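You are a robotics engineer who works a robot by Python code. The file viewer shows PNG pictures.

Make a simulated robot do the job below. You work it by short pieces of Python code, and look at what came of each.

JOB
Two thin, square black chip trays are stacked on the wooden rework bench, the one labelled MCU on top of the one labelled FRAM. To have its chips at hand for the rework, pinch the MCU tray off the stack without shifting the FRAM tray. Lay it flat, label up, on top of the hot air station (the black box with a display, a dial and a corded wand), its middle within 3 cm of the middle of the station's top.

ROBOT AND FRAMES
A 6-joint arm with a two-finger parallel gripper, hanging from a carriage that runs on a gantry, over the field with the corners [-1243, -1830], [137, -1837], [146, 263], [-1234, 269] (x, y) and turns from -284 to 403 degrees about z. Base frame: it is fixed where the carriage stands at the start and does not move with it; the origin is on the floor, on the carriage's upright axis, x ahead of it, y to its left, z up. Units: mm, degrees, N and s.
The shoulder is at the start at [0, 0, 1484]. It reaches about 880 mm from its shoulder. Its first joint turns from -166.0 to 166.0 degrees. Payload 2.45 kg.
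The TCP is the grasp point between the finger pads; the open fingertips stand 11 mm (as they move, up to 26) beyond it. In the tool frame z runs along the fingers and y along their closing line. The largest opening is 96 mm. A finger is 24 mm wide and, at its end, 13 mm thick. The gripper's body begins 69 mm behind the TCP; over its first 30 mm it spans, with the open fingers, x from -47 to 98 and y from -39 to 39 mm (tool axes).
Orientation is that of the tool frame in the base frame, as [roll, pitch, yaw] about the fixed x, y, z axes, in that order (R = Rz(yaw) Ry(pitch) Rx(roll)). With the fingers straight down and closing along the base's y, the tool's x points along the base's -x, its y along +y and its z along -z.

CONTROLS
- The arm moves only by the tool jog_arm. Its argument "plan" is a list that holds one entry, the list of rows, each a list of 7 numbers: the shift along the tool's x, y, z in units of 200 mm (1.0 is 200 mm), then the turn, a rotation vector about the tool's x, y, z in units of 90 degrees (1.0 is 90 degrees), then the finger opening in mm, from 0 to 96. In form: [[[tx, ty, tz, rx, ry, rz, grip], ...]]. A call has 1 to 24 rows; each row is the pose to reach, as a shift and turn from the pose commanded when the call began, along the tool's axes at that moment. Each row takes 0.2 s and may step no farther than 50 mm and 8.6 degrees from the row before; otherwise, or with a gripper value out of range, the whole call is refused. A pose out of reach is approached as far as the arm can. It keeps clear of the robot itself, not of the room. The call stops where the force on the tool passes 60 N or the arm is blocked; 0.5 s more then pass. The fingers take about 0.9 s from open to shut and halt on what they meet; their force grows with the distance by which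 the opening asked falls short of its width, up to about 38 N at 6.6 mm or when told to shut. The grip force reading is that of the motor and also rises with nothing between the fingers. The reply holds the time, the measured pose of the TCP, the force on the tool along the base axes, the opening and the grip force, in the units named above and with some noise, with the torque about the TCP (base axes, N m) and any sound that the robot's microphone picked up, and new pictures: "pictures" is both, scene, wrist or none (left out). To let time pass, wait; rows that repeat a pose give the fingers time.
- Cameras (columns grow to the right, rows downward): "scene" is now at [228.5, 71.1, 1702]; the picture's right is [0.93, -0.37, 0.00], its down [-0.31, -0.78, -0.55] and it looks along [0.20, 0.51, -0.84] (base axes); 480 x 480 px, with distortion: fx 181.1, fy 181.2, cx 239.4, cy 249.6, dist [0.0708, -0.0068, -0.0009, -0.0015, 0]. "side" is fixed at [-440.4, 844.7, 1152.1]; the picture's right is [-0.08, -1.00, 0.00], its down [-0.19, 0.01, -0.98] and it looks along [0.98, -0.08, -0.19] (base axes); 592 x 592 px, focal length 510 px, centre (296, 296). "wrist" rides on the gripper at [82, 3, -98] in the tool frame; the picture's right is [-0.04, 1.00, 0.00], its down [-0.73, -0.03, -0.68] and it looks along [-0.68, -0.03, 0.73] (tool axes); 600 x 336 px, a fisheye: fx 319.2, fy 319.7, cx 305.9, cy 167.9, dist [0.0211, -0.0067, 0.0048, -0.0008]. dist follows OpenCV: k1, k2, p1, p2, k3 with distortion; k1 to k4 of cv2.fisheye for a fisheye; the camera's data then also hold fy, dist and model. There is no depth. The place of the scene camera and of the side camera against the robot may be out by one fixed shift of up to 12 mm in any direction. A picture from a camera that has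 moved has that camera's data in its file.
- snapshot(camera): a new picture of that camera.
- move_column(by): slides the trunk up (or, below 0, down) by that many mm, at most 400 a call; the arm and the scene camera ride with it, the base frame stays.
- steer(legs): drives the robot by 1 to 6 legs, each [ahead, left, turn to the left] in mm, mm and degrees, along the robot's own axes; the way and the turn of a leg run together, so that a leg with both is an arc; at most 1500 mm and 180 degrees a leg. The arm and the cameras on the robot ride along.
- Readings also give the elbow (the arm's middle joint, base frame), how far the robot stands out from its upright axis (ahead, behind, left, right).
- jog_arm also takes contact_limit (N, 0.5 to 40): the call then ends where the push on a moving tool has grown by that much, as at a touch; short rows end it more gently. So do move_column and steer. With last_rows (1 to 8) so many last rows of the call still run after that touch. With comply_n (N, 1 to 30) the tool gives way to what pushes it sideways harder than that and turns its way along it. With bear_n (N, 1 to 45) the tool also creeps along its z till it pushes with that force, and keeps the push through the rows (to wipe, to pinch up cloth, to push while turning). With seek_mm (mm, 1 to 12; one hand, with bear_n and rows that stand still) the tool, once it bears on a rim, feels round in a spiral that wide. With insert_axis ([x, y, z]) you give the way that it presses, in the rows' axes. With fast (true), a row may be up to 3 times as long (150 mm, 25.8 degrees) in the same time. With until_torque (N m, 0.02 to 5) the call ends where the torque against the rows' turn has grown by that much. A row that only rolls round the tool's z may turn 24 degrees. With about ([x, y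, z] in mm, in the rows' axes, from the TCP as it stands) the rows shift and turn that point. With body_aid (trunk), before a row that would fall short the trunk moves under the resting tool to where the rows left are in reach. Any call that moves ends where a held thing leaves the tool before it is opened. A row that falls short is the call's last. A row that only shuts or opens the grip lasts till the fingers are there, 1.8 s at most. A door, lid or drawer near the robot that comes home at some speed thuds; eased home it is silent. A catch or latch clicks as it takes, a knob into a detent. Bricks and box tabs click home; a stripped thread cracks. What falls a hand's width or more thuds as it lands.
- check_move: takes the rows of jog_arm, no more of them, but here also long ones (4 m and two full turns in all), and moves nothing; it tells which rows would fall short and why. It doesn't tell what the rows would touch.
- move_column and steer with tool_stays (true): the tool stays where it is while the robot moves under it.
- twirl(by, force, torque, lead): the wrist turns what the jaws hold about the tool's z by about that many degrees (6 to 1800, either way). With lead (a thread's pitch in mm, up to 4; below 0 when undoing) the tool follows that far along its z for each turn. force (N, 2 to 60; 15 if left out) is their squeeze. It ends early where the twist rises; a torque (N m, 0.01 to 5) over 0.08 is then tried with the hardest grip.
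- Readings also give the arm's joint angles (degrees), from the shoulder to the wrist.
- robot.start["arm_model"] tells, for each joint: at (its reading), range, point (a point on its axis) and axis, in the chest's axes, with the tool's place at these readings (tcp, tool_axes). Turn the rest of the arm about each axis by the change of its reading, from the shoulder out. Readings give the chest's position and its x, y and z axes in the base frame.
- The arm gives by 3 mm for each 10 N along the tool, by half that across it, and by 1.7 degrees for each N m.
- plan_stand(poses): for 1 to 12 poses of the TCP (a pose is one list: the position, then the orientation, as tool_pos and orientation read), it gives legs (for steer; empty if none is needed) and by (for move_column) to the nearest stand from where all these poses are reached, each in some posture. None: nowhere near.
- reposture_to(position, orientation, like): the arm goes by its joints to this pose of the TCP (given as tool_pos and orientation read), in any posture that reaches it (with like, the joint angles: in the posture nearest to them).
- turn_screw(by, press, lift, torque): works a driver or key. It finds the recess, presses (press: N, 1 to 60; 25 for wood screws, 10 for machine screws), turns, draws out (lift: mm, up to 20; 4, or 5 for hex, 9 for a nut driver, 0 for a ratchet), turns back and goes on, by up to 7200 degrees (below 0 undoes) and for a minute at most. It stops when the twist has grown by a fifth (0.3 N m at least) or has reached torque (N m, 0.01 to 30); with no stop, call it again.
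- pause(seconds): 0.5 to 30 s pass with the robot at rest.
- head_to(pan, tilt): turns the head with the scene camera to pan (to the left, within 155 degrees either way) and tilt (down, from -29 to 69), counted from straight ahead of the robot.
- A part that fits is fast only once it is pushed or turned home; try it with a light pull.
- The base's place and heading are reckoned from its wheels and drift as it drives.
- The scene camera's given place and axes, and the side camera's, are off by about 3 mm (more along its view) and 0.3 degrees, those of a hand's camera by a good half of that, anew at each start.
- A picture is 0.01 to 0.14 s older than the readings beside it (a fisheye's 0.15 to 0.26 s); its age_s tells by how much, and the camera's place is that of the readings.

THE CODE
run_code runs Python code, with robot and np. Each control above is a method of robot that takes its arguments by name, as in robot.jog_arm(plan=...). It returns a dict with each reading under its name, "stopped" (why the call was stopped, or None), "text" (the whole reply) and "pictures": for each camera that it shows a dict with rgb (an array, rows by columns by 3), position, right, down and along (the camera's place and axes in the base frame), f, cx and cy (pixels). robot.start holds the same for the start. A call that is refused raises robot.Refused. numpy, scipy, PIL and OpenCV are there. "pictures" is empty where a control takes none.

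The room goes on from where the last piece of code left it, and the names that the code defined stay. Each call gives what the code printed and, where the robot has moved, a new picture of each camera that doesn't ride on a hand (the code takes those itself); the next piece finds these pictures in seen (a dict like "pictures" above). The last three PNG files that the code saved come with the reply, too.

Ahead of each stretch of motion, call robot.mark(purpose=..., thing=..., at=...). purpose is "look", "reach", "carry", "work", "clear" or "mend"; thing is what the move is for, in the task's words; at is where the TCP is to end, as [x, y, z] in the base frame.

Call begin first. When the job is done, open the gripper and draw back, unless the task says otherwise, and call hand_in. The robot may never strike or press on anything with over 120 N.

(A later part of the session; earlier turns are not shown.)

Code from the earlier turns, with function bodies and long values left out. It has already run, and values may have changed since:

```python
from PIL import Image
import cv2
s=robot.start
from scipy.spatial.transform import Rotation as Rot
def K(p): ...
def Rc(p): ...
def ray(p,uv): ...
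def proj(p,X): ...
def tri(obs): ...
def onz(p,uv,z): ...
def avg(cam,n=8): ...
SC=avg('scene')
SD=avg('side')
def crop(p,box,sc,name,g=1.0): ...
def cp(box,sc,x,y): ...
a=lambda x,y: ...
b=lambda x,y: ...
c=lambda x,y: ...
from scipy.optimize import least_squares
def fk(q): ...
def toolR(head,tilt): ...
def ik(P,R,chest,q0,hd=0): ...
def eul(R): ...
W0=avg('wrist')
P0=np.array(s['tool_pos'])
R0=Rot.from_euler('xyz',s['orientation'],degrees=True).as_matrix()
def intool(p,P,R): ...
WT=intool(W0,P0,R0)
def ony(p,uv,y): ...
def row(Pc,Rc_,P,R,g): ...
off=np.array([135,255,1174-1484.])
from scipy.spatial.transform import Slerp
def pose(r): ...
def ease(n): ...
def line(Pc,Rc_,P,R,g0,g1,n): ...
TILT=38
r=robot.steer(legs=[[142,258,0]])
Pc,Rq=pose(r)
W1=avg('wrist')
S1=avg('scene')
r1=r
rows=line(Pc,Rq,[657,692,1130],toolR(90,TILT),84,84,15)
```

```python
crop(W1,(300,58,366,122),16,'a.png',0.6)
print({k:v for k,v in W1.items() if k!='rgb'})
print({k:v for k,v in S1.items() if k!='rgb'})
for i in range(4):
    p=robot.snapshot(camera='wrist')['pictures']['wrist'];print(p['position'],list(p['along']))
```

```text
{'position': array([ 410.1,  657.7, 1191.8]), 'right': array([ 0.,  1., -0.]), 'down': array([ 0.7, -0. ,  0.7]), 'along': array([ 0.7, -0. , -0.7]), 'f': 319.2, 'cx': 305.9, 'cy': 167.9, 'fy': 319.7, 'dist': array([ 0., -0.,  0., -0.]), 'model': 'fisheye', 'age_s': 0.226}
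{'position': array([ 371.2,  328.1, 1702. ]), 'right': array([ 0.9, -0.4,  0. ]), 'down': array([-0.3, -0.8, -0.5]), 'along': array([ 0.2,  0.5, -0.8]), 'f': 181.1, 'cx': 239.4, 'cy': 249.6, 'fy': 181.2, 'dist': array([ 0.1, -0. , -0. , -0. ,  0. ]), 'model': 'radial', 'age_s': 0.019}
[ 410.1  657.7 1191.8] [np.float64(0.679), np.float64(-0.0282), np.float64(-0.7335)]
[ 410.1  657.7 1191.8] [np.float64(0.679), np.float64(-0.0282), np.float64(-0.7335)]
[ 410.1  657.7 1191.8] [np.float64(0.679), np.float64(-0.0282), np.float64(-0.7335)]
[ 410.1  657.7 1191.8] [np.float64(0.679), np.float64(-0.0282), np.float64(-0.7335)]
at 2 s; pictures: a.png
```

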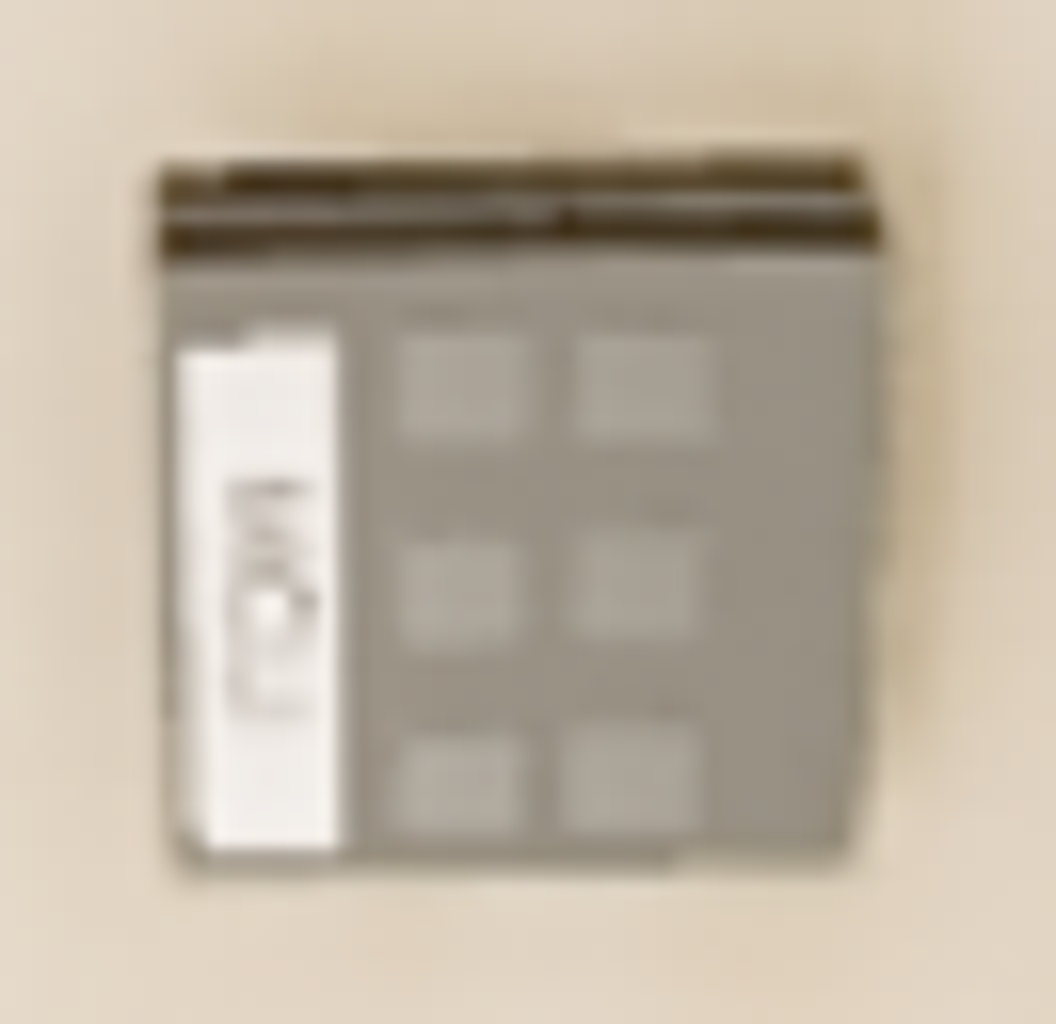

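```python
w1=lambda x,y:cp((300,58),16,x,y)
cW1=[w1(160,270),w1(885,250),w1(850,868),w1(172,880)]
cSD=[a(858,435),a(235,445),a(185,240),a(790,225)]
for u,v in zip(cW1,cSD): print(onz(W1,u,770),tri([(W1,u),(SD,v)]))
def onx(p,uv,x):
    d=ray(p,uv);o=np.array(p['position']);return o+d*(x-o[0])/d[0]
x0=onz(W1,w1(480,260),770)[0]
for y in (260,222,198,160): print(onx(W1,w1(480,y),x0))
for y in (442,520,540,580,622): print(onx(SD,a(520,y),x0))
```

```text
[616.6 654.3 770. ] (array([619.8, 659.1, 766. ]), [np.float64(4.972998241914722), np.float64(4.972998241914586)])
[616.2 720.2 770. ] (array([620.2, 727.1, 765.5]), [np.float64(6.267109795818606), np.float64(6.267109795818465)])
[683.6 719.8 770. ] (array([688.2, 726.3, 766.1]), [np.float64(5.976654044198951), np.float64(5.976654044199021)])
[682.9 653.2 770. ] (array([685.2, 657.2, 768.2]), [np.float64(4.205810853038255), np.float64(4.205810853038173)])
[616.5 683.3 770. ]
[616.5 683.8 762. ]
[616.5 684.1 756.8]
[616.5 684.6 748.4]
[616.5 702.2 768.2]
[616.5 702.1 759.2]
[616.5 702.  756.9]
[616.5 702.  752.3]
[616.5 701.9 747.4]
at 2 s; pictures: none, as the robot has not moved
```

```python
robot.mark(purpose='reach',thing='MCU tray',at=[650,683,787])
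Rg=toolR(90,TILT)
rows=line(Pc,Rq,[650,682,1130],Rg,84,84,15)
r=robot.jog_arm(plan=[rows]);print(r['text'])
W2=avg('wrist',4);r2=r
if r['stopped'] is None:
    r=robot.move_column(by=-235);print(r['text'])
    r3=r
crop(W2,(0,0,600,336),2,'a.png')
```

```text
clock: 5.5
tool_pos: [648.9, 682.7, 1130.1]
orientation: [179.9, -37.9, 90.2]
force: [0.7, 0.3, 0.3]
wrist_torque: [0.03, -0.05, -0.04]
gripper_width: 84.2
grasp_force: 0.1
joint angles: [-29.8, 45.8, 0.0, 59.0, 32.3, -84.7, 122.3]
elbow: [386.1, 394.7, 1264.9]
joints allow a turn about the tool's z of: [50.0, -290.0]
trunk travel left (down, up): [-438.0, 164.0]
robot x, y, heading: [141.0, 258.7, -0.3]
stands out: [569.0, 97.0, 444.0, 94.0]
chest position: [142.3, 258.1, 1483.6]
chest axes: [[1.0, -0.0015, 0.0], [0.0015, 1.0, 0.0], [0.0, 0.0, 1.0]]
head pan, tilt: [68.2, 56.9]
clock: 8.8
tool_pos: [650.5, 682.5, 896.0]
orientation: [-179.7, -38.0, 89.7]
force: [-0.7, -0.3, -0.4]
wrist_torque: [0.0, 0.01, 0.0]
gripper_width: 84.2
grasp_force: 0.2
joint angles: [-29.7, 46.2, 0.0, 58.3, 32.7, -84.7, 122.3]
elbow: [387.0, 398.6, 1030.8]
trunk travel left (down, up): [-203.0, 399.0]
robot x, y, heading: [141.0, 258.7, -0.3]
stands out: [570.0, 97.0, 445.0, 94.0]
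chest position: [142.4, 257.7, 1248.5]
chest axes: [[1.0, -0.0015, 0.0001], [0.0015, 1.0, 0.0001], [-0.0001, -0.0001, 1.0]]
head pan, tilt: [68.2, 56.9]
at 9 s; pictures: scene, side, a.png
```

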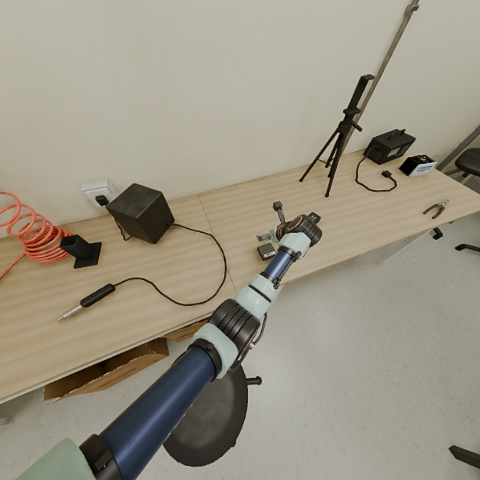

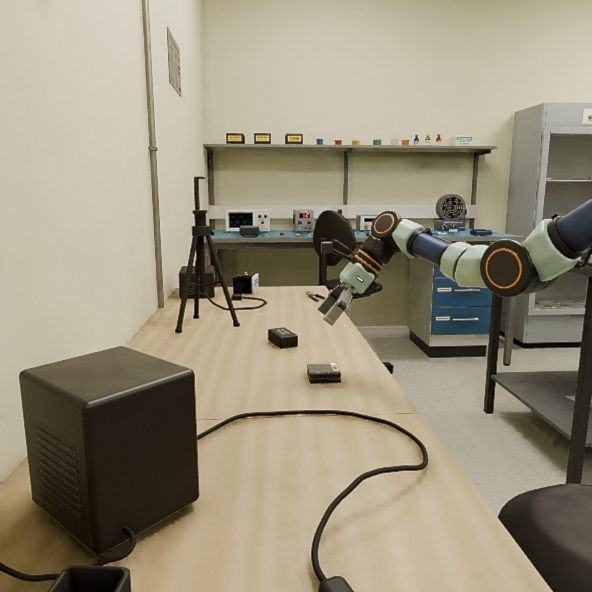

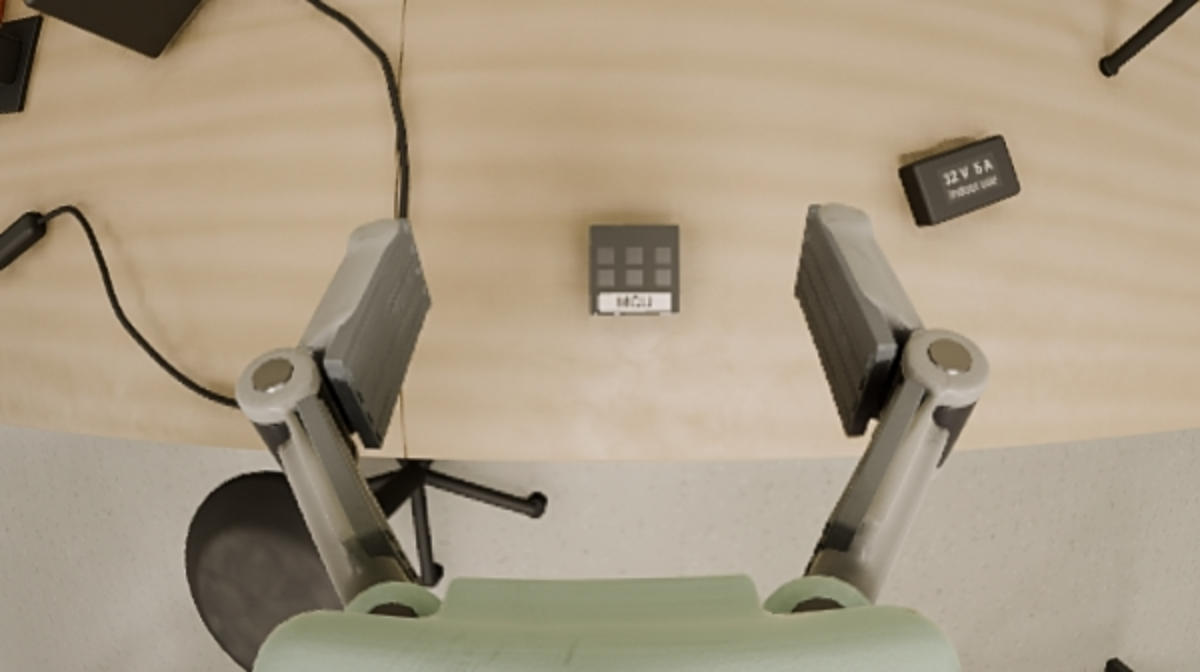

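```python
W3=avg('wrist');S3=avg('scene');D3=avg('side')
crop(W3,(260,80,380,195),9,'a.png',0.7)
crop(W2,(285,103,350,168),14,'b.png',0.7)
crop(D3,(295,265,375,390),8,'c.png',0.7)
print(W2['position'],W3['position'])
```

```text
[ 651.8  687.1 1257.2] [ 654.2  686.3 1024.8]
at 9 s; pictures: a.png, b.png, c.png
```

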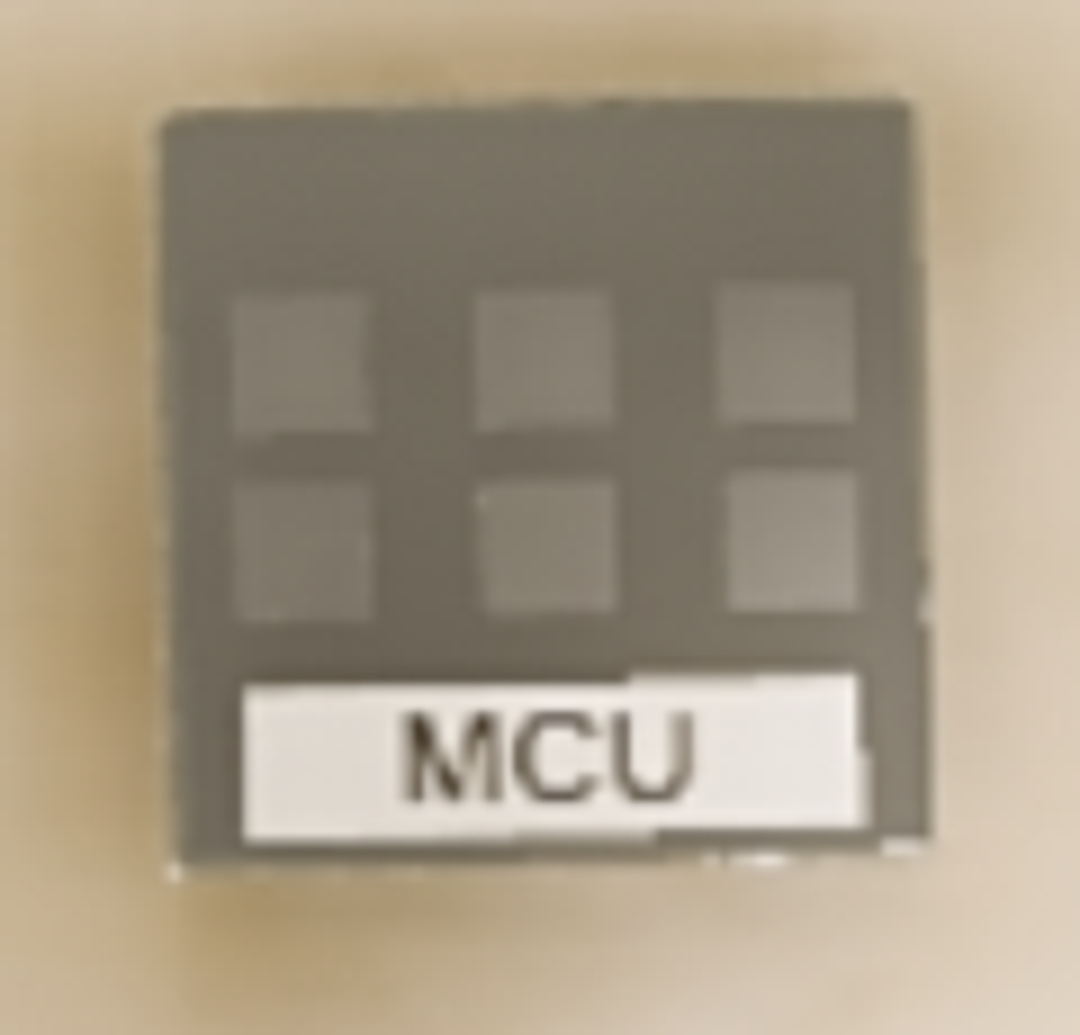

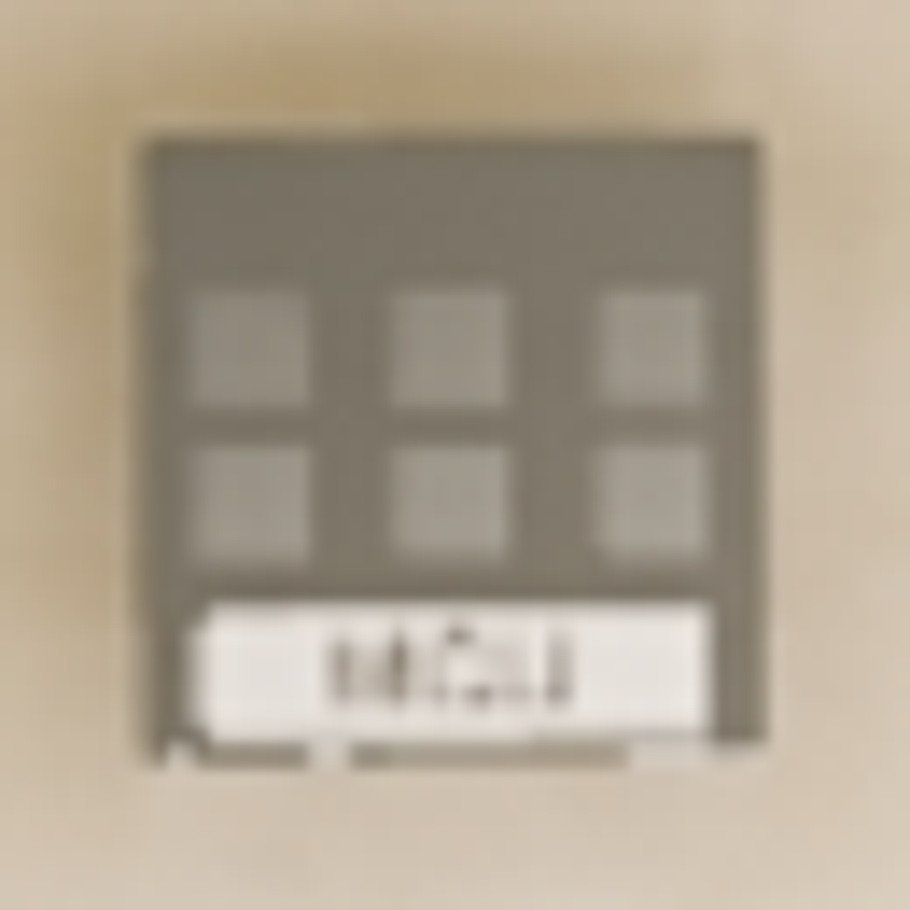

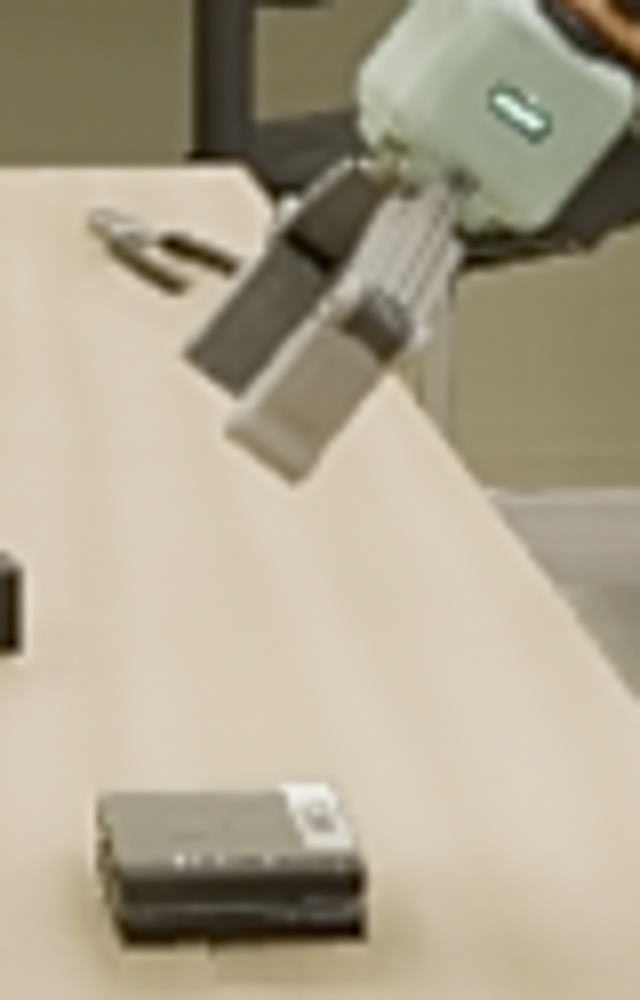

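```python
from scipy.ndimage import map_coordinates
np.set_printoptions(precision=2,suppress=True)
def gray(p): return np.asarray(p['rgb'],float)@np.array([.299,.587,.114])
def edgepts(p,A,B,n=30,w=3,lo=.08,hi=.92):
    G=gray(p);A=np.array(A,float);B=np.array(B,float);d=(B-A)/np.linalg.norm(B-A);nn=np.array([-d[1],d[0]]);out=[]
    t=np.arange(-w,w+.01,.05)
    for u in np.linspace(lo,hi,n):
        c0=A+(B-A)*u;q=c0+t[:,None]*nn
        v=map_coordinates(G,[q[:,1],q[:,0]],order=1)
        m=(v[:10].mean()+v[-10:].mean())/2
        i=np.where((v[:-1]-m)*(v[1:]-m)<=0)[0]
        if len(i)==0: continue
        i=i[np.argmin(abs(t[i]))];out.append(c0+nn*(t[i]+.025))
    return np.array(out)
def fitline(P):
    for _ in range(3):
        c0=P.mean(0);d=np.linalg.svd(P-c0)[2][0];e=abs((P-c0)@np.array([-d[1],d[0]]));P=P[e<=max(2.2*e.std()+e.mean(),1e-6)]
    return c0,d
def inter(l1,l2):
    t=np.linalg.solve(np.c_[l1[1],-l2[1]],l2[0]-l1[0]);return l1[0]+l1[1]*t[0]
def quad(p,cs,z,w=3):
    L=[fitline(np.array([onz(p,u,z)[:2] for u in edgepts(p,cs[i],cs[(i+1)%4],w=w)])) for i in range(4)]
    C=np.array([inter(L[i-1],L[i]) for i in range(4)])
    e=np.roll(C,-1,0)-C
    return C,C.mean(0),np.linalg.norm(e,axis=1),(np.degrees(np.arctan2(e[:,1],e[:,0]))+45)%90-45
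cW3=[cp((260,80),9,*xy) for xy in [(168,872),(160,112),(915,98),(935,850)]]
cW2=[cp((285,103),14,*xy) for xy in [(142,765),(140,135),(762,135),(768,755)]]
for z in (760,765,770,775):
    print(z,quad(W2,cW2,z)[1:],quad(W3,cW3,z)[1:],np.mean([onz(W1,u,z) for u in cW1],0))
crop(W3,(380,90,470,230),8,'a.png',0.7)
crop(W3,(140,95,230,235),8,'b.png',0.7)
```

```text
760 (array([657.38, 698.48]), array([67.39, 69.99, 66.04, 70.6 ]), array([-1.89, -1.4 , -1.38, -0.3 ])) (array([657.95, 693.31]), array([69.61, 70.39, 70.96, 70.59]), array([-0.24, -0.5 , -0.09, -1.59])) [655.52 687.57 760.  ]
765 (array([657.32, 698.37]), array([66.72, 69.28, 65.37, 69.89]), array([-1.89, -1.4 , -1.38, -0.3 ])) (array([657.88, 693.18]), array([68.29, 69.06, 69.62, 69.26]), array([-0.24, -0.5 , -0.09, -1.59])) [652.68 687.22 765.  ]
770 (array([657.26, 698.25]), array([66.04, 68.58, 64.71, 69.18]), array([-1.89, -1.4 , -1.38, -0.3 ])) (array([657.81, 693.05]), array([66.98, 67.73, 68.28, 67.92]), array([-0.24, -0.5 , -0.09, -1.59])) [649.84 686.88 770.  ]
775 (array([657.21, 698.14]), array([65.36, 67.87, 64.04, 68.47]), array([-1.89, -1.4 , -1.38, -0.3 ])) (array([657.74, 692.92]), array([65.66, 66.4 , 66.94, 66.59]), array([-0.24, -0.5 , -0.09, -1.59])) [646.99 686.53 775.  ]
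at 9 s; pictures: a.png, b.png
```

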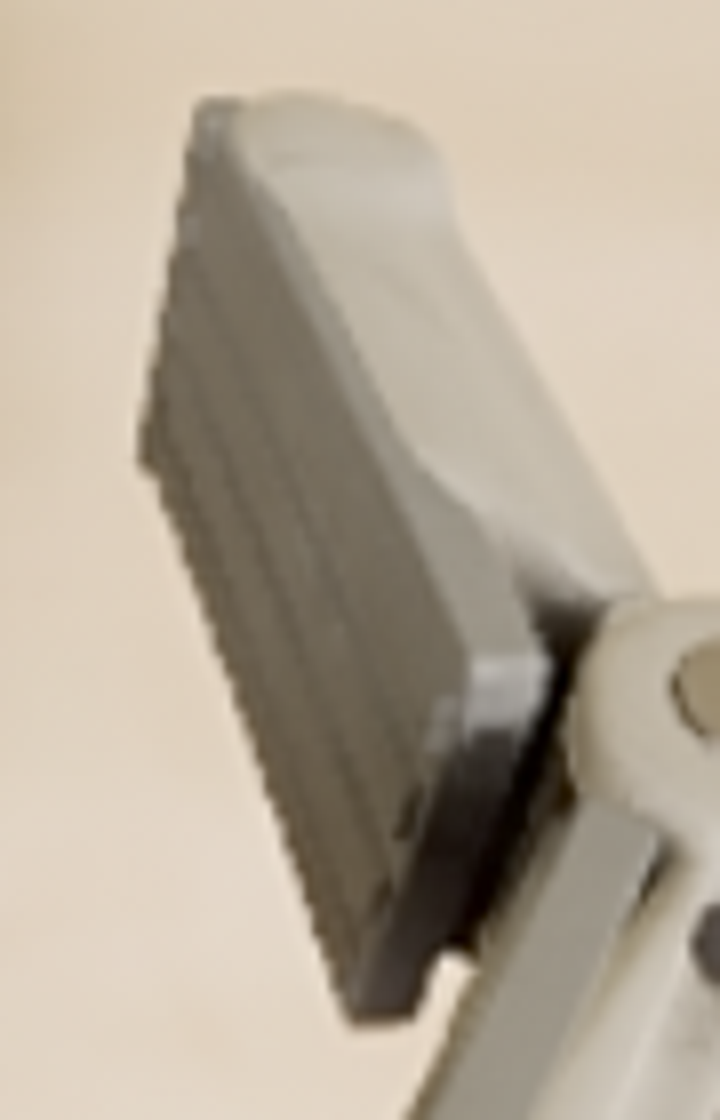

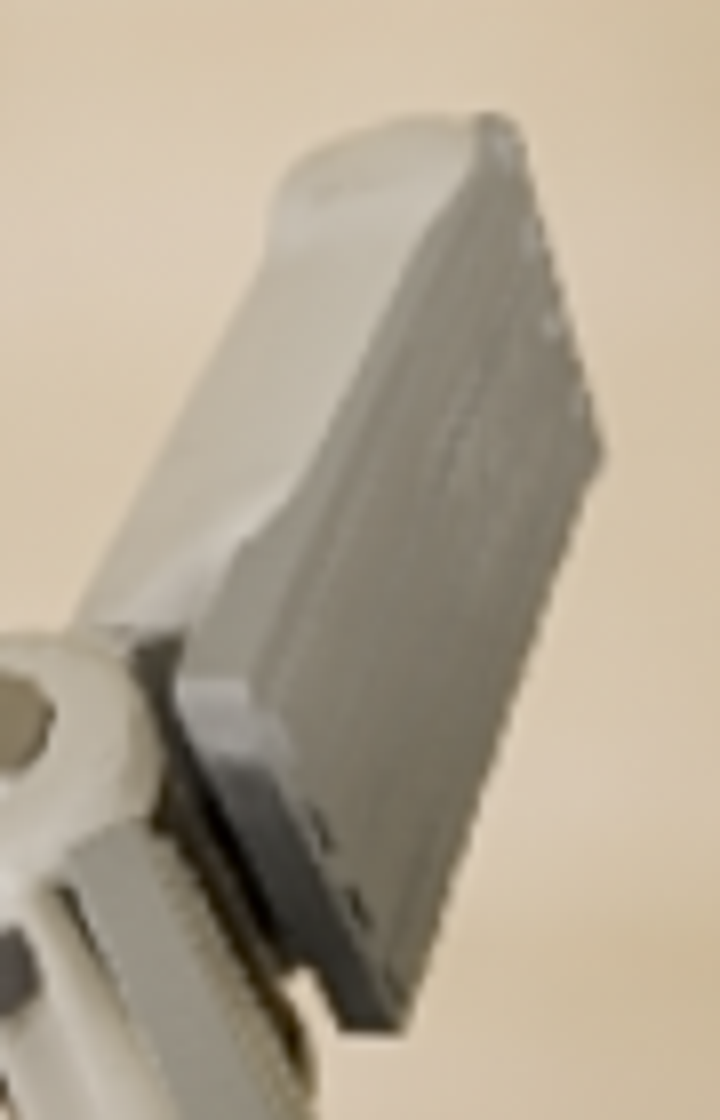

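```python
P3,R3=pose(r3)
WT3=intool(W3,P3,R3);print(WT3['position'],WT3['along']*100)
for xy in [(197,102),(135,465),(470,655),(348,1025)]: print(ony(WT,cp((380,90),8,*xy),42.1))
for xy in [(515,115),(608,455),(250,680),(405,1032)]: print(ony(WT,cp((140,95),8,*xy),-42.1))
robot.mark(purpose='reach',thing='MCU tray',at=[657,688,787])
r=robot.move_column(by=-68);print(r['text']);r4=r
W4=avg('wrist');S4=avg('scene');D4=avg('side')
crop(W4,(170,50,450,240),4,'a.png',0.7)
crop(D4,(295,310,365,390),12,'c.png',0.7)
```

```text
[ 82.31   3.16 -99.16] [-67.76  -2.98  73.48]
[13.92 42.1  13.24]
[-10.5   42.1   13.33]
[ 16.06  42.1  -30.84]
[ -6.25  42.1  -31.14]
[ 13.7  -42.1   13.99]
[ -9.91 -42.1   14.07]
[ 15.1  -42.1  -29.94]
[ -7.02 -42.1  -30.51]
clock: 10.1
tool_pos: [648.7, 681.9, 827.4]
orientation: [-179.7, -38.0, 89.7]
force: [-0.8, -0.2, -0.1]
wrist_torque: [0.01, 0.02, 0.01]
gripper_width: 84.2
grasp_force: 0.2
joint angles: [-29.7, 46.0, 0.0, 58.7, 32.7, -84.8, 122.4]
elbow: [387.9, 395.5, 961.2]
trunk travel left (down, up): [-135.0, 467.0]
robot x, y, heading: [141.0, 258.7, -0.3]
stands out: [569.0, 97.0, 445.0, 94.0]
chest position: [143.0, 258.7, 1180.3]
chest axes: [[1.0, -0.0015, 0.0001], [0.0015, 1.0, 0.0], [-0.0001, 0.0, 1.0]]
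head pan, tilt: [68.2, 56.9]
at 10 s; pictures: scene, side, a.png, c.png
```

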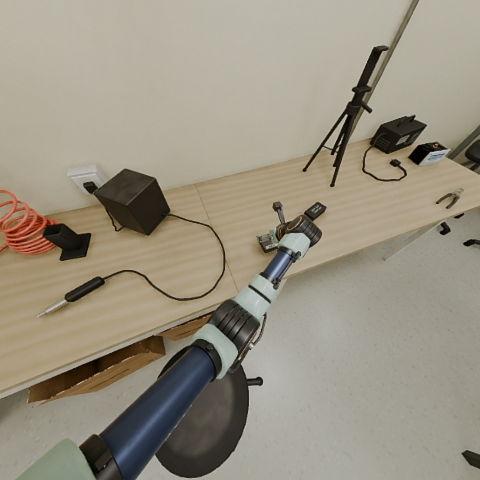

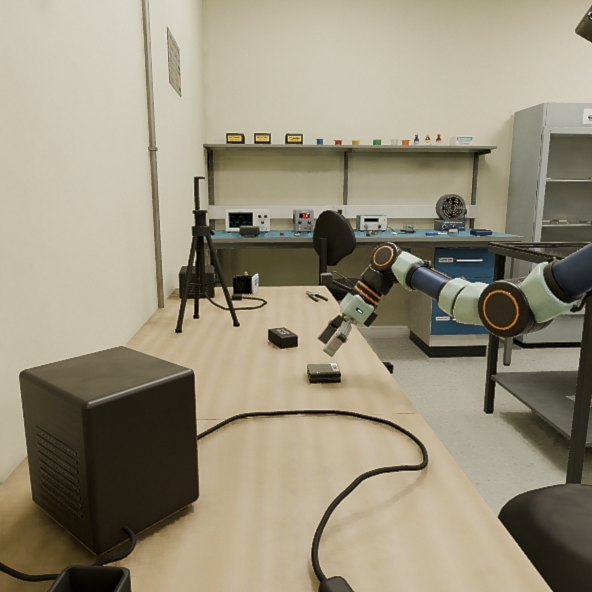

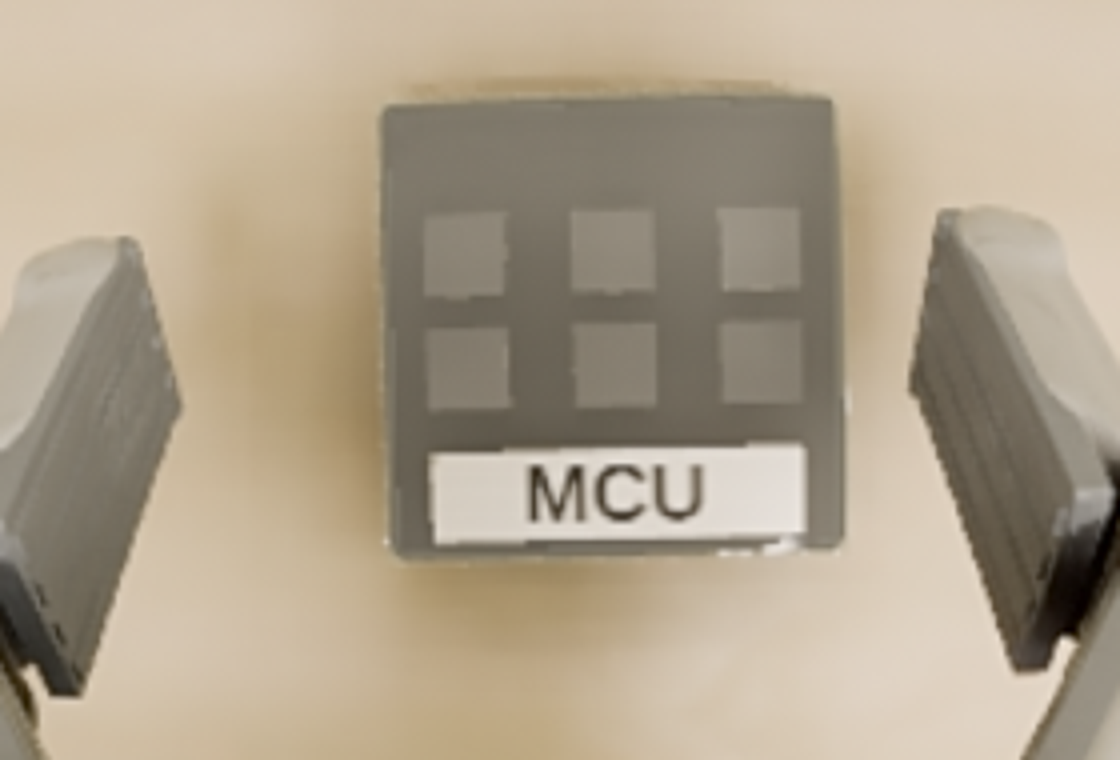

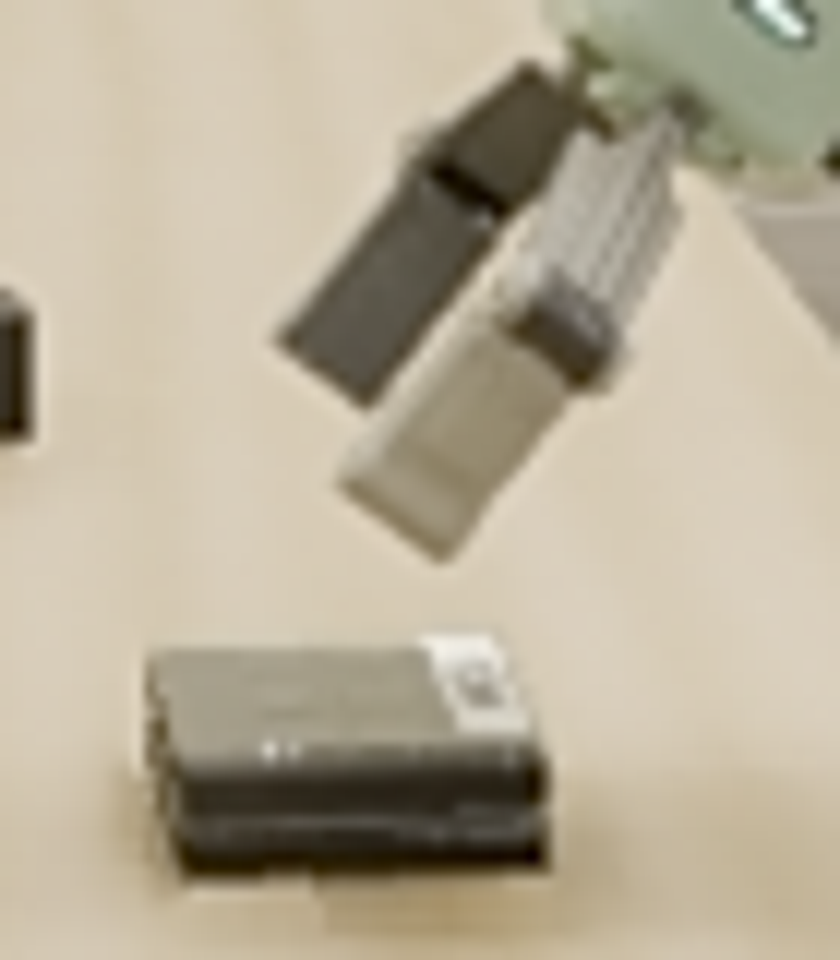

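```python
Ts=[intool(W,*pose(rr)) for W,rr in [(W0,s),(W1,r1),(W2,r2),(W3,r3),(W4,r4)]]
CT=dict(Ts[0])
for k in ['right','down','along','position']: CT[k]=np.mean([t[k] for t in Ts],0)
print([t['along']*100 for t in Ts],CT['position'])
# camera place from pad corners
obs=[(cp((390,90),6,190,120),(12,48,0)),(cp((390,90),6,132,385),(-12,48,0)),(cp((85,100),6,617,105),(12,-48,0)),(cp((85,100),6,698,365),(-12,-48,0)),
(cp((380,90),8,197,102),(12,42.1,1)),(cp((380,90),8,135,465),(-12,42.1,1)),(cp((140,95),8,515,115),(12,-42.1,1)),(cp((140,95),8,608,455),(-12,-42.1,1))]
def f(x):
    q=dict(CT);q['position']=x[:3]
    return np.concatenate([proj(q,[X[0],X[1],10.8+X[2]*x[3]])[0]-u for u,X in obs])
o=least_squares(f,[82,3,-98,5]);print(o.x,o.fun)
CT['position']=o.x[:3]
def cam(W,P,R):
    q=dict(W);q['position']=np.array(P)+R@CT['position']
    for k in ['right','down','along']: q[k]=R@CT[k]
    return q
Rm=Rot.from_matrix([Rc(W)@Rc(CT).T for W in (W2,W3,W4)]+[pose(x)[1] for x in (r2,r3,r4)])
print([(x*Rot.from_matrix(Rg).inv()).as_rotvec(degrees=True) for x in Rm])
Rm=Rm.mean().as_matrix()
V2=cam(W2,[649.5,682.3,1130.4],Rm);V3=cam(W3,[649.5,682.3,895.4],Rm);V4=cam(W4,[649.5,682.3,827.4],Rm)
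cW4=[cp((170,50),4,*xy) for xy in [(390,562),(382,108),(833,97),(846,548)]]
for z in (760,763,766,769):
    print(z,quad(V2,cW2,z)[1:3],'\n  ',quad(V3,cW3,z)[1:],'\n  ',quad(V4,cW4,z)[1:])
def rect(p,c0,z,half=45,sc=8):
    g=np.arange(-half,half,1/sc);X,Y=np.meshgrid(c0[0]+g,c0[1]-g)
    uv=proj(p,np.c_[X.ravel(),Y.ravel(),np.full(X.size,z)])
    return map_coordinates(gray(p),[uv[:,1],uv[:,0]],order=3).reshape(X.shape).astype(np.float32)
def ecc(A,B):
    M=np.eye(2,3,dtype=np.float32)
    for sg in (12,5):
        _,M=cv2.findTransformECC(cv2.GaussianBlur(A,(0,0),sg),cv2.GaussianBlur(B,(0,0),sg),M,cv2.MOTION_AFFINE,(3,200,1e-7),None,1)
    return M
for z in (762,766,770):
    I=[rect(V,quad(V,c_,z)[1],z,38) for V,c_ in ((V2,cW2),(V3,cW3),(V4,cW4))]
    print(z,np.diag(ecc(I[2],I[0]))*100,np.diag(ecc(I[2],I[1]))*100)
```

```text
[array([-67.71,  -2.59,  73.54]), array([-67.78,  -2.7 ,  73.47]), array([-67.82,  -2.74,  73.44]), array([-67.76,  -2.98,  73.48]), array([-67.85,  -2.89,  73.41])] [ 82.08   3.53 -98.47]
[ 79.68   4.04 -95.71   5.44] [-0.16 -0.36 -0.03  0.48 -0.   -0.    0.24  0.03 -0.04 -0.18  0.14 -0.84
 -0.14  0.06  0.06  0.87]
[array([-0.13, -0.12, -0.02]), array([0.02, 0.37, 0.03]), array([-0.04,  0.31,  0.  ]), array([-0.1 , -0.08,  0.14]), array([ 0.  ,  0.24, -0.12]), array([ 0.  ,  0.24, -0.12])]
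760 (array([657.04, 698.38]), array([67.1 , 69.66, 65.7 , 70.26])) 
   (array([658.52, 692.84]), array([68.28, 69.07, 69.67, 69.29]), array([-0.29, -0.51, -0.13, -1.66])) 
   (array([659.14, 692.39]), array([69.06, 69.81, 69.77, 68.81]), array([ 0.65, -0.08, -0.19, -0.68]))
763 (array([657.02, 698.3 ]), array([66.7 , 69.24, 65.31, 69.83])) 
   (array([658.47, 692.77]), array([67.49, 68.28, 68.87, 68.49]), array([-0.29, -0.51, -0.13, -1.66])) 
   (array([659.06, 692.29]), array([67.98, 68.72, 68.68, 67.73]), array([ 0.65, -0.08, -0.19, -0.68]))
766 (array([657.01, 698.23]), array([66.29, 68.82, 64.91, 69.41])) 
   (array([658.42, 692.69]), array([66.7 , 67.48, 68.07, 67.69]), array([-0.29, -0.51, -0.13, -1.66])) 
   (array([658.98, 692.2 ]), array([66.9 , 67.63, 67.59, 66.66]), array([ 0.65, -0.08, -0.19, -0.68]))
769 (array([656.99, 698.16]), array([65.88, 68.39, 64.51, 68.98])) 
   (array([658.36, 692.62]), array([65.91, 66.68, 67.26, 66.89]), array([-0.29, -0.51, -0.13, -1.66])) 
   (array([658.9, 692.1]), array([65.82, 66.53, 66.5 , 65.58]), array([ 0.65, -0.08, -0.19, -0.68]))
762 [100.78 102.18] [ 99.63 100.17]
766 [102.1  103.48] [100.19 100.78]
770 [103.49 104.86] [100.78 101.44]
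at 10 s; pictures: none, as the robot has not moved
```

```python
def corner(p,A,B,C,w=2):
    return inter(fitline(edgepts(p,A,B,w=w,lo=.2,hi=.8)),fitline(edgepts(p,B,C,w=w,lo=.2,hi=.8)))
d4=lambda x,y:cp((295,310),12,x,y);d3=lambda x,y:cp((295,265),8,x,y)
u4=corner(D4,d4(335,485),d4(443,567),d4(565,400));u3=corner(D3,d3(225,432),d3(297,487),d3(385,370))
print(u4,d4(443,567),u3,d3(297,487))
offs=[]
for D,P,ob in [(D4,[649.5,682.3,827.4],[(u4,(-12,-49,16.2)),(d4(270,343),(12,42.1,16.2)),(d4(368,410),(-12,42.1,16.2))]),(D3,[649.5,682.3,895.4],[(u3,(-12,-49,16.2)),(d3(182,355),(12,42.1,16.2))])]:
    for u,t in ob:
        X=np.array(P)+Rm@np.array(t,float);Y=onx(D,u,X[0]);print(X,Y-X);offs.append(Y-X)
G=(gray(D4)+gray(D3)+gray(SD))/3
print(np.c_[np.arange(360,387),G[360:387,312:317].mean(1),G[360:387,320:327].mean(1),G[360:387,333:339].mean(1)])
for v in (363.5,373.6,377.5,379,381,382.6): print(v,onx(D4,(323,v),625.2 if v>370 else 692.9))
print(onx(D4,a(858,470),625.2),onx(D4,a(235,470),625.2))
```

```text
[331.41 356.96] (331.4166666666667, 356.75) [331.29 325.55] (331.625, 325.375)
[600.44 682.81 807.38] [-0.    4.78  3.84]
[691.59 701.72 821.89] [0.   6.4  5.97]
[691.54 682.79 807.13] [-0.    6.12  6.87]
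[600.44 682.81 875.38] [-0.    5.98  5.5 ]
[691.59 701.72 889.89] [0.   6.38 7.26]
[[360.   189.35 185.77 186.86]
 [361.   189.14 185.77 185.53]
 [362.   188.43 182.88 181.89]
 [363.   184.54 176.47 203.22]
 [364.   136.58 138.79 206.7 ]
 [365.   131.05 128.35 186.14]
 [366.   130.17 128.63 180.79]
 [367.   131.24 131.72 165.03]
 [368.   130.21 128.63 169.07]
 [369.   128.28 124.96 200.7 ]
 [370.   128.74 130.85 200.69]
 [371.   129.6  132.01 132.34]
 [372.   122.56 100.26  88.51]
 [373.    89.43  80.44  70.55]
 [374.    52.97  39.84  28.56]
 [375.    25.13  18.84  15.79]
 [376.    24.    19.16  18.8 ]
 [377.    24.2   23.77  36.39]
 [378.    40.14  47.36  41.79]
 [379.    34.55  20.54  44.62]
 [380.    25.12  17.6   17.11]
 [381.    12.76  11.95   5.51]
 [382.    15.79  26.61  49.04]
 [383.    79.93  87.43 132.88]
 [384.   158.44 130.45 142.81]
 [385.   152.99 138.65 142.69]
 [386.   154.48 145.37 146.82]]
363.5 [692.9  693.31 765.42]
373.6 [625.2  702.11 765.11]
377.5 [625.2  702.02 756.03]
379 [625.2  701.98 752.52]
381 [625.2  701.93 747.85]
382.6 [625.2  701.89 744.1 ]
[625.2  663.15 760.76] [625.2  732.68 762.72]
at 10 s; pictures: none, as the robot has not moved
```

```python
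PC=np.array([649.5,682.3,827.4]);RC=Rm.copy()
robot.mark(purpose='reach',thing='MCU tray',at=[659,687,778])
Pn=np.array([659.1,687.3,780.5])
r=robot.jog_arm(plan=[line(PC,RC,Pn,Rg,77,77,6)]);print(r['text']);r5=r
PC=Pn;RC=Rg.copy()
W5=avg('wrist');D5=avg('side')
crop(W5,(170,40,450,240),4,'a.png',0.7)
crop(D5,(295,335,355,395),16,'c.png',0.6)
```

```text
clock: 11.6
tool_pos: [657.4, 688.0, 781.4]
orientation: [-179.8, -37.9, 90.2]
force: [-0.2, 0.5, 0.4]
wrist_torque: [-0.01, -0.02, -0.01]
gripper_width: 76.8
grasp_force: 0.1
joint angles: [-29.7, 48.1, 0.0, 45.9, 33.5, -75.8, 116.3]
elbow: [390.3, 399.7, 972.6]
joints allow a turn about the tool's z of: [50.0, -280.0]
trunk travel left (down, up): [-135.0, 467.0]
robot x, y, heading: [141.0, 258.7, -0.3]
stands out: [574.0, 97.0, 452.0, 94.0]
chest position: [142.9, 258.8, 1180.3]
chest axes: [[1.0, -0.0015, 0.0], [0.0015, 1.0, 0.0], [0.0, 0.0, 1.0]]
head pan, tilt: [68.2, 56.9]
at 12 s; pictures: scene, side, a.png, c.png
```

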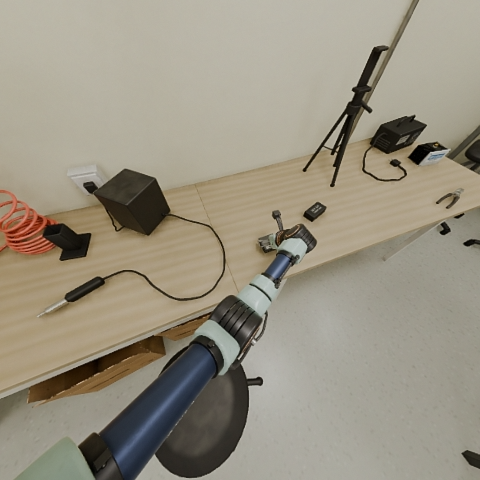

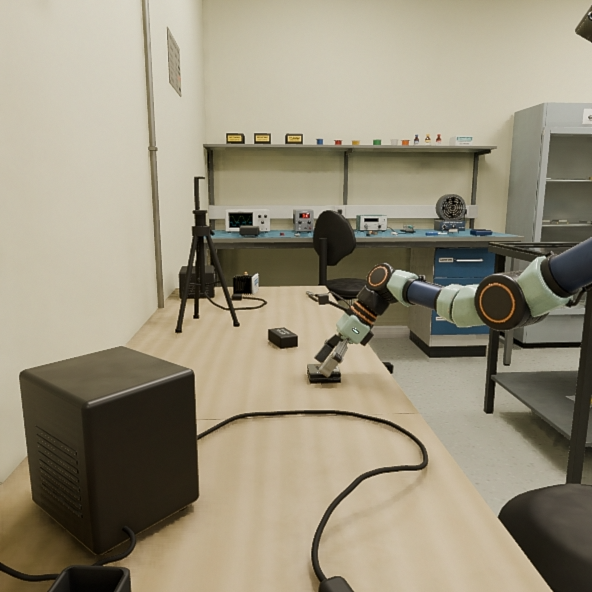

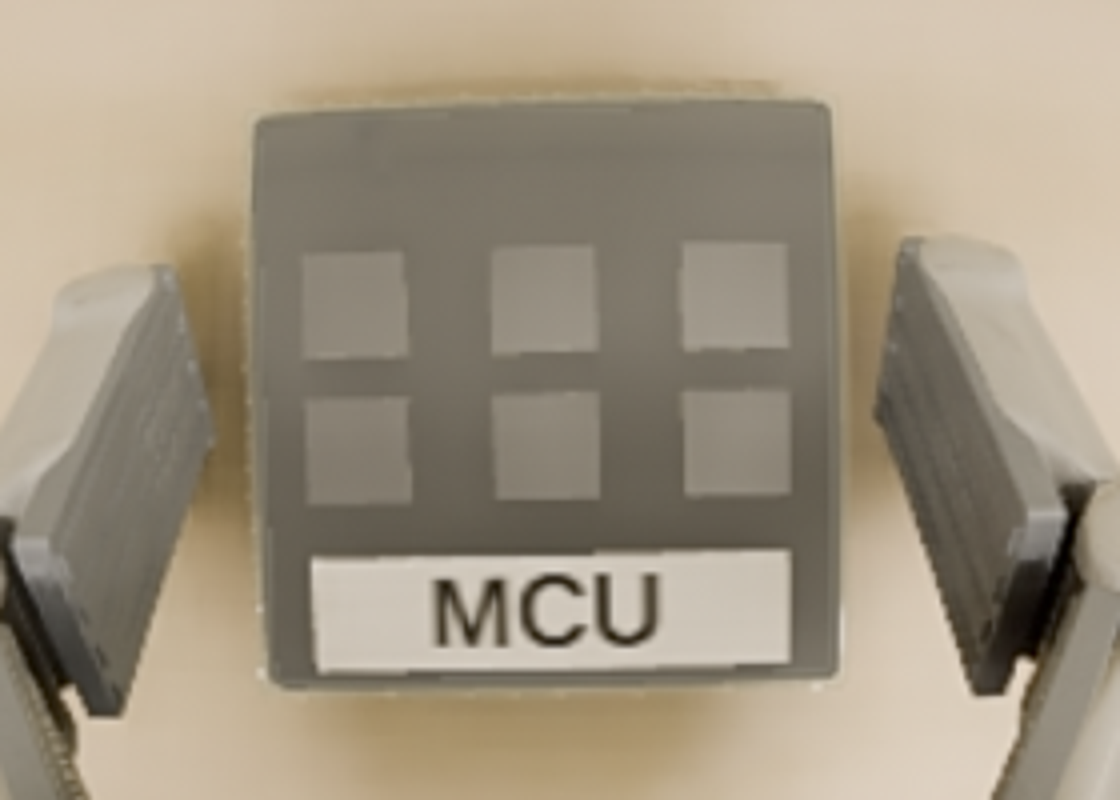

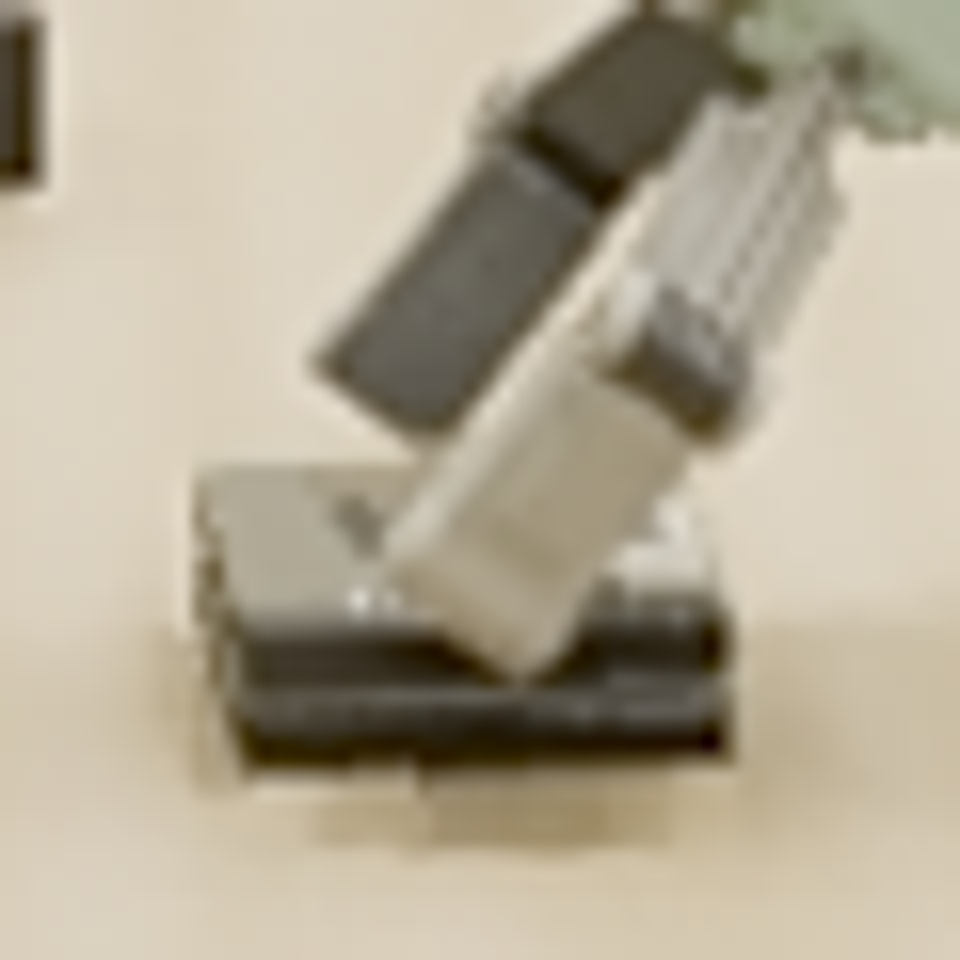

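```python
V5=cam(W5,PC,Rg)
cW5=[cp((170,40),4,*xy) for xy in [(268,692),(252,117),(830,99),(840,680)]]
def quad(p,cs,z,w=3):
    C=np.array([onz(p,u,z) for u in cs]);L=[]
    for i in range(4):
        A,B=C[i],C[(i+1)%4];pts=[]
        for k in range(8):
            ua,ub=proj(p,[A+(B-A)*(.06+.11*k),A+(B-A)*(.17+.11*k)])
            pts+=list(edgepts(p,ua,ub,n=8,w=w))
        L.append(fitline(np.array([onz(p,u,z)[:2] for u in pts])))
    C=np.array([inter(L[i-1],L[i]) for i in range(4)])
    e=np.roll(C,-1,0)-C
    return C,C.mean(0),np.linalg.norm(e,axis=1),(np.degrees(np.arctan2(e[:,1],e[:,0]))+45)%90-45
for z in (756,758,760,762):
    print(z,quad(V5,cW5,z)[1:],quad(V4,cW4,z)[2],quad(V3,cW3,z)[2])
    I=[rect(V,quad(V,c_,z)[1],z,31) for V,c_ in ((V2,cW2),(V3,cW3),(V4,cW4),(V5,cW5))]
    print('    ',[np.diag(ecc(I[3],I[k]))*100 for k in range(3)])
for xy,y in [((215,440),-38.4),((875,415),38.4),((170,264),-38.4),((900,238),38.4)]:
    t=ony(CT,cp((170,40),4,*xy),y);print(t,PC+Rg@t)
```

```text
756 (array([659.43, 692.87]), array([69.18, 69.58, 69.1 , 68.78]), array([-0.01, -0.55, -0.68, -0.49])) [70.43 71.13 71.27 70.57] [69.71 70.12 70.52 70.37]
     [array([100.29,  96.06], dtype=float32), array([100.73,  99.83], dtype=float32), array([102.  , 102.15], dtype=float32)]
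758 (array([659.48, 692.85]), array([68.25, 68.64, 68.18, 67.85]), array([-0.01, -0.55, -0.68, -0.49])) [69.71 70.4  70.54 69.85] [69.18 69.59 69.99 69.84]
     [array([101.29,  97.  ], dtype=float32), array([101.36, 100.48], dtype=float32), array([102.34, 102.46], dtype=float32)]
760 (array([659.53, 692.83]), array([67.32, 67.71, 67.25, 66.93]), array([-0.01, -0.55, -0.68, -0.49])) [68.99 69.67 69.82 69.13] [68.65 69.06 69.45 69.31]
     [array([102.29,  97.94], dtype=float32), array([102. , 101.1], dtype=float32), array([102.69, 102.8 ], dtype=float32)]
762 (array([659.58, 692.8 ]), array([66.39, 66.78, 66.32, 66.01]), array([-0.01, -0.55, -0.68, -0.49])) [68.27 68.95 69.09 68.41] [68.12 68.53 68.92 68.77]
     [array([103.35,  98.87], dtype=float32), array([102.65, 101.69], dtype=float32), array([103.04, 103.16], dtype=float32)]
[-11.42 -38.4   17.32] [620.7  688.97 759.82]
[-11.26  38.4   18.04] [697.5  689.53 759.35]
[ 12.86 -38.4   17.14] [620.7  707.98 774.91]
[12.19 38.4  18.4 ] [697.5  708.23 773.5 ]
at 12 s; pictures: none, as the robot has not moved
```

```python
def track(A,B,c0,guess,h=8):
    GA=cv2.GaussianBlur(gray(A),(0,0),.8);GB=cv2.GaussianBlur(gray(B),(0,0),.8)
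    g=np.arange(-h,h+.1,.5);X,Y=np.meshgrid(c0[0]+g,c0[1]+g)
    T=map_coordinates(GA,[Y,X],order=3)
    return least_squares(lambda d:(map_coordinates(GB,[Y+d[1],X+d[0]],order=3)*d[2]+d[3]-T).ravel(),[*guess,1,0]).x[:2]
c3=np.array([359.5,278.5])
t4=track(D3,D4,c3,(-.5,32),5);t5=track(D3,D5,c3,(-4,52),5)
print(t4,t5,onx(D3,c3,610),onx(D3,c3+t4,610),onx(D3,c3+t5,619.6))
def over(D,P,R,half,zt,box,sc,top):
    im=np.array(crop(D,box,sc,'tmp.png',0.6))
    def pl(X,col):
        uv=(proj(D,np.array(X)+OFF)+.5-box[:2])*sc;cv2.polylines(im,[np.round(uv).astype(np.int32)],True,col,1)
    for y,col in ((half,(255,0,0)),(-half,(255,0,0)),(-half-8,(0,0,255))):
        pl([P+R@np.array(t) for t in [(12,y,zt),(-12,y,zt),(-12,y,zt-44),(12,y,zt-44)]],col)
    for z in (top,top-11,top-22):
        pl([[659.3+i*34.7,692.5+j*34.7,z] for i,j in [(-1,-1),(-1,1),(1,1),(1,-1)]],(0,255,0))
    return im
OFF=np.array([0,6,6.5])
A_=over(D4,np.array([649.5,682.3,827.4]),Rm,42.1,16.2,(300,315,360,390),14,759)
B_=over(D5,PC,Rg,38.6,18.7,(300,335,355,390),18,759)
Image.fromarray(A_).save('a.png');Image.fromarray(B_).save('b.png')
im=np.clip(D5['rgb']/255,0,1)[345:388,302:348]**.6*255
Image.fromarray(im.astype(np.uint8)).resize((46*20,43*20),Image.NEAREST).save('c.png')
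```

```text
[ 0.05 32.5 ] [-4.6 51.9] [610.   628.62 979.74] [610.   626.79 909.28] [619.6  633.99 863.98]
at 12 s; pictures: a.png, b.png, c.png
```

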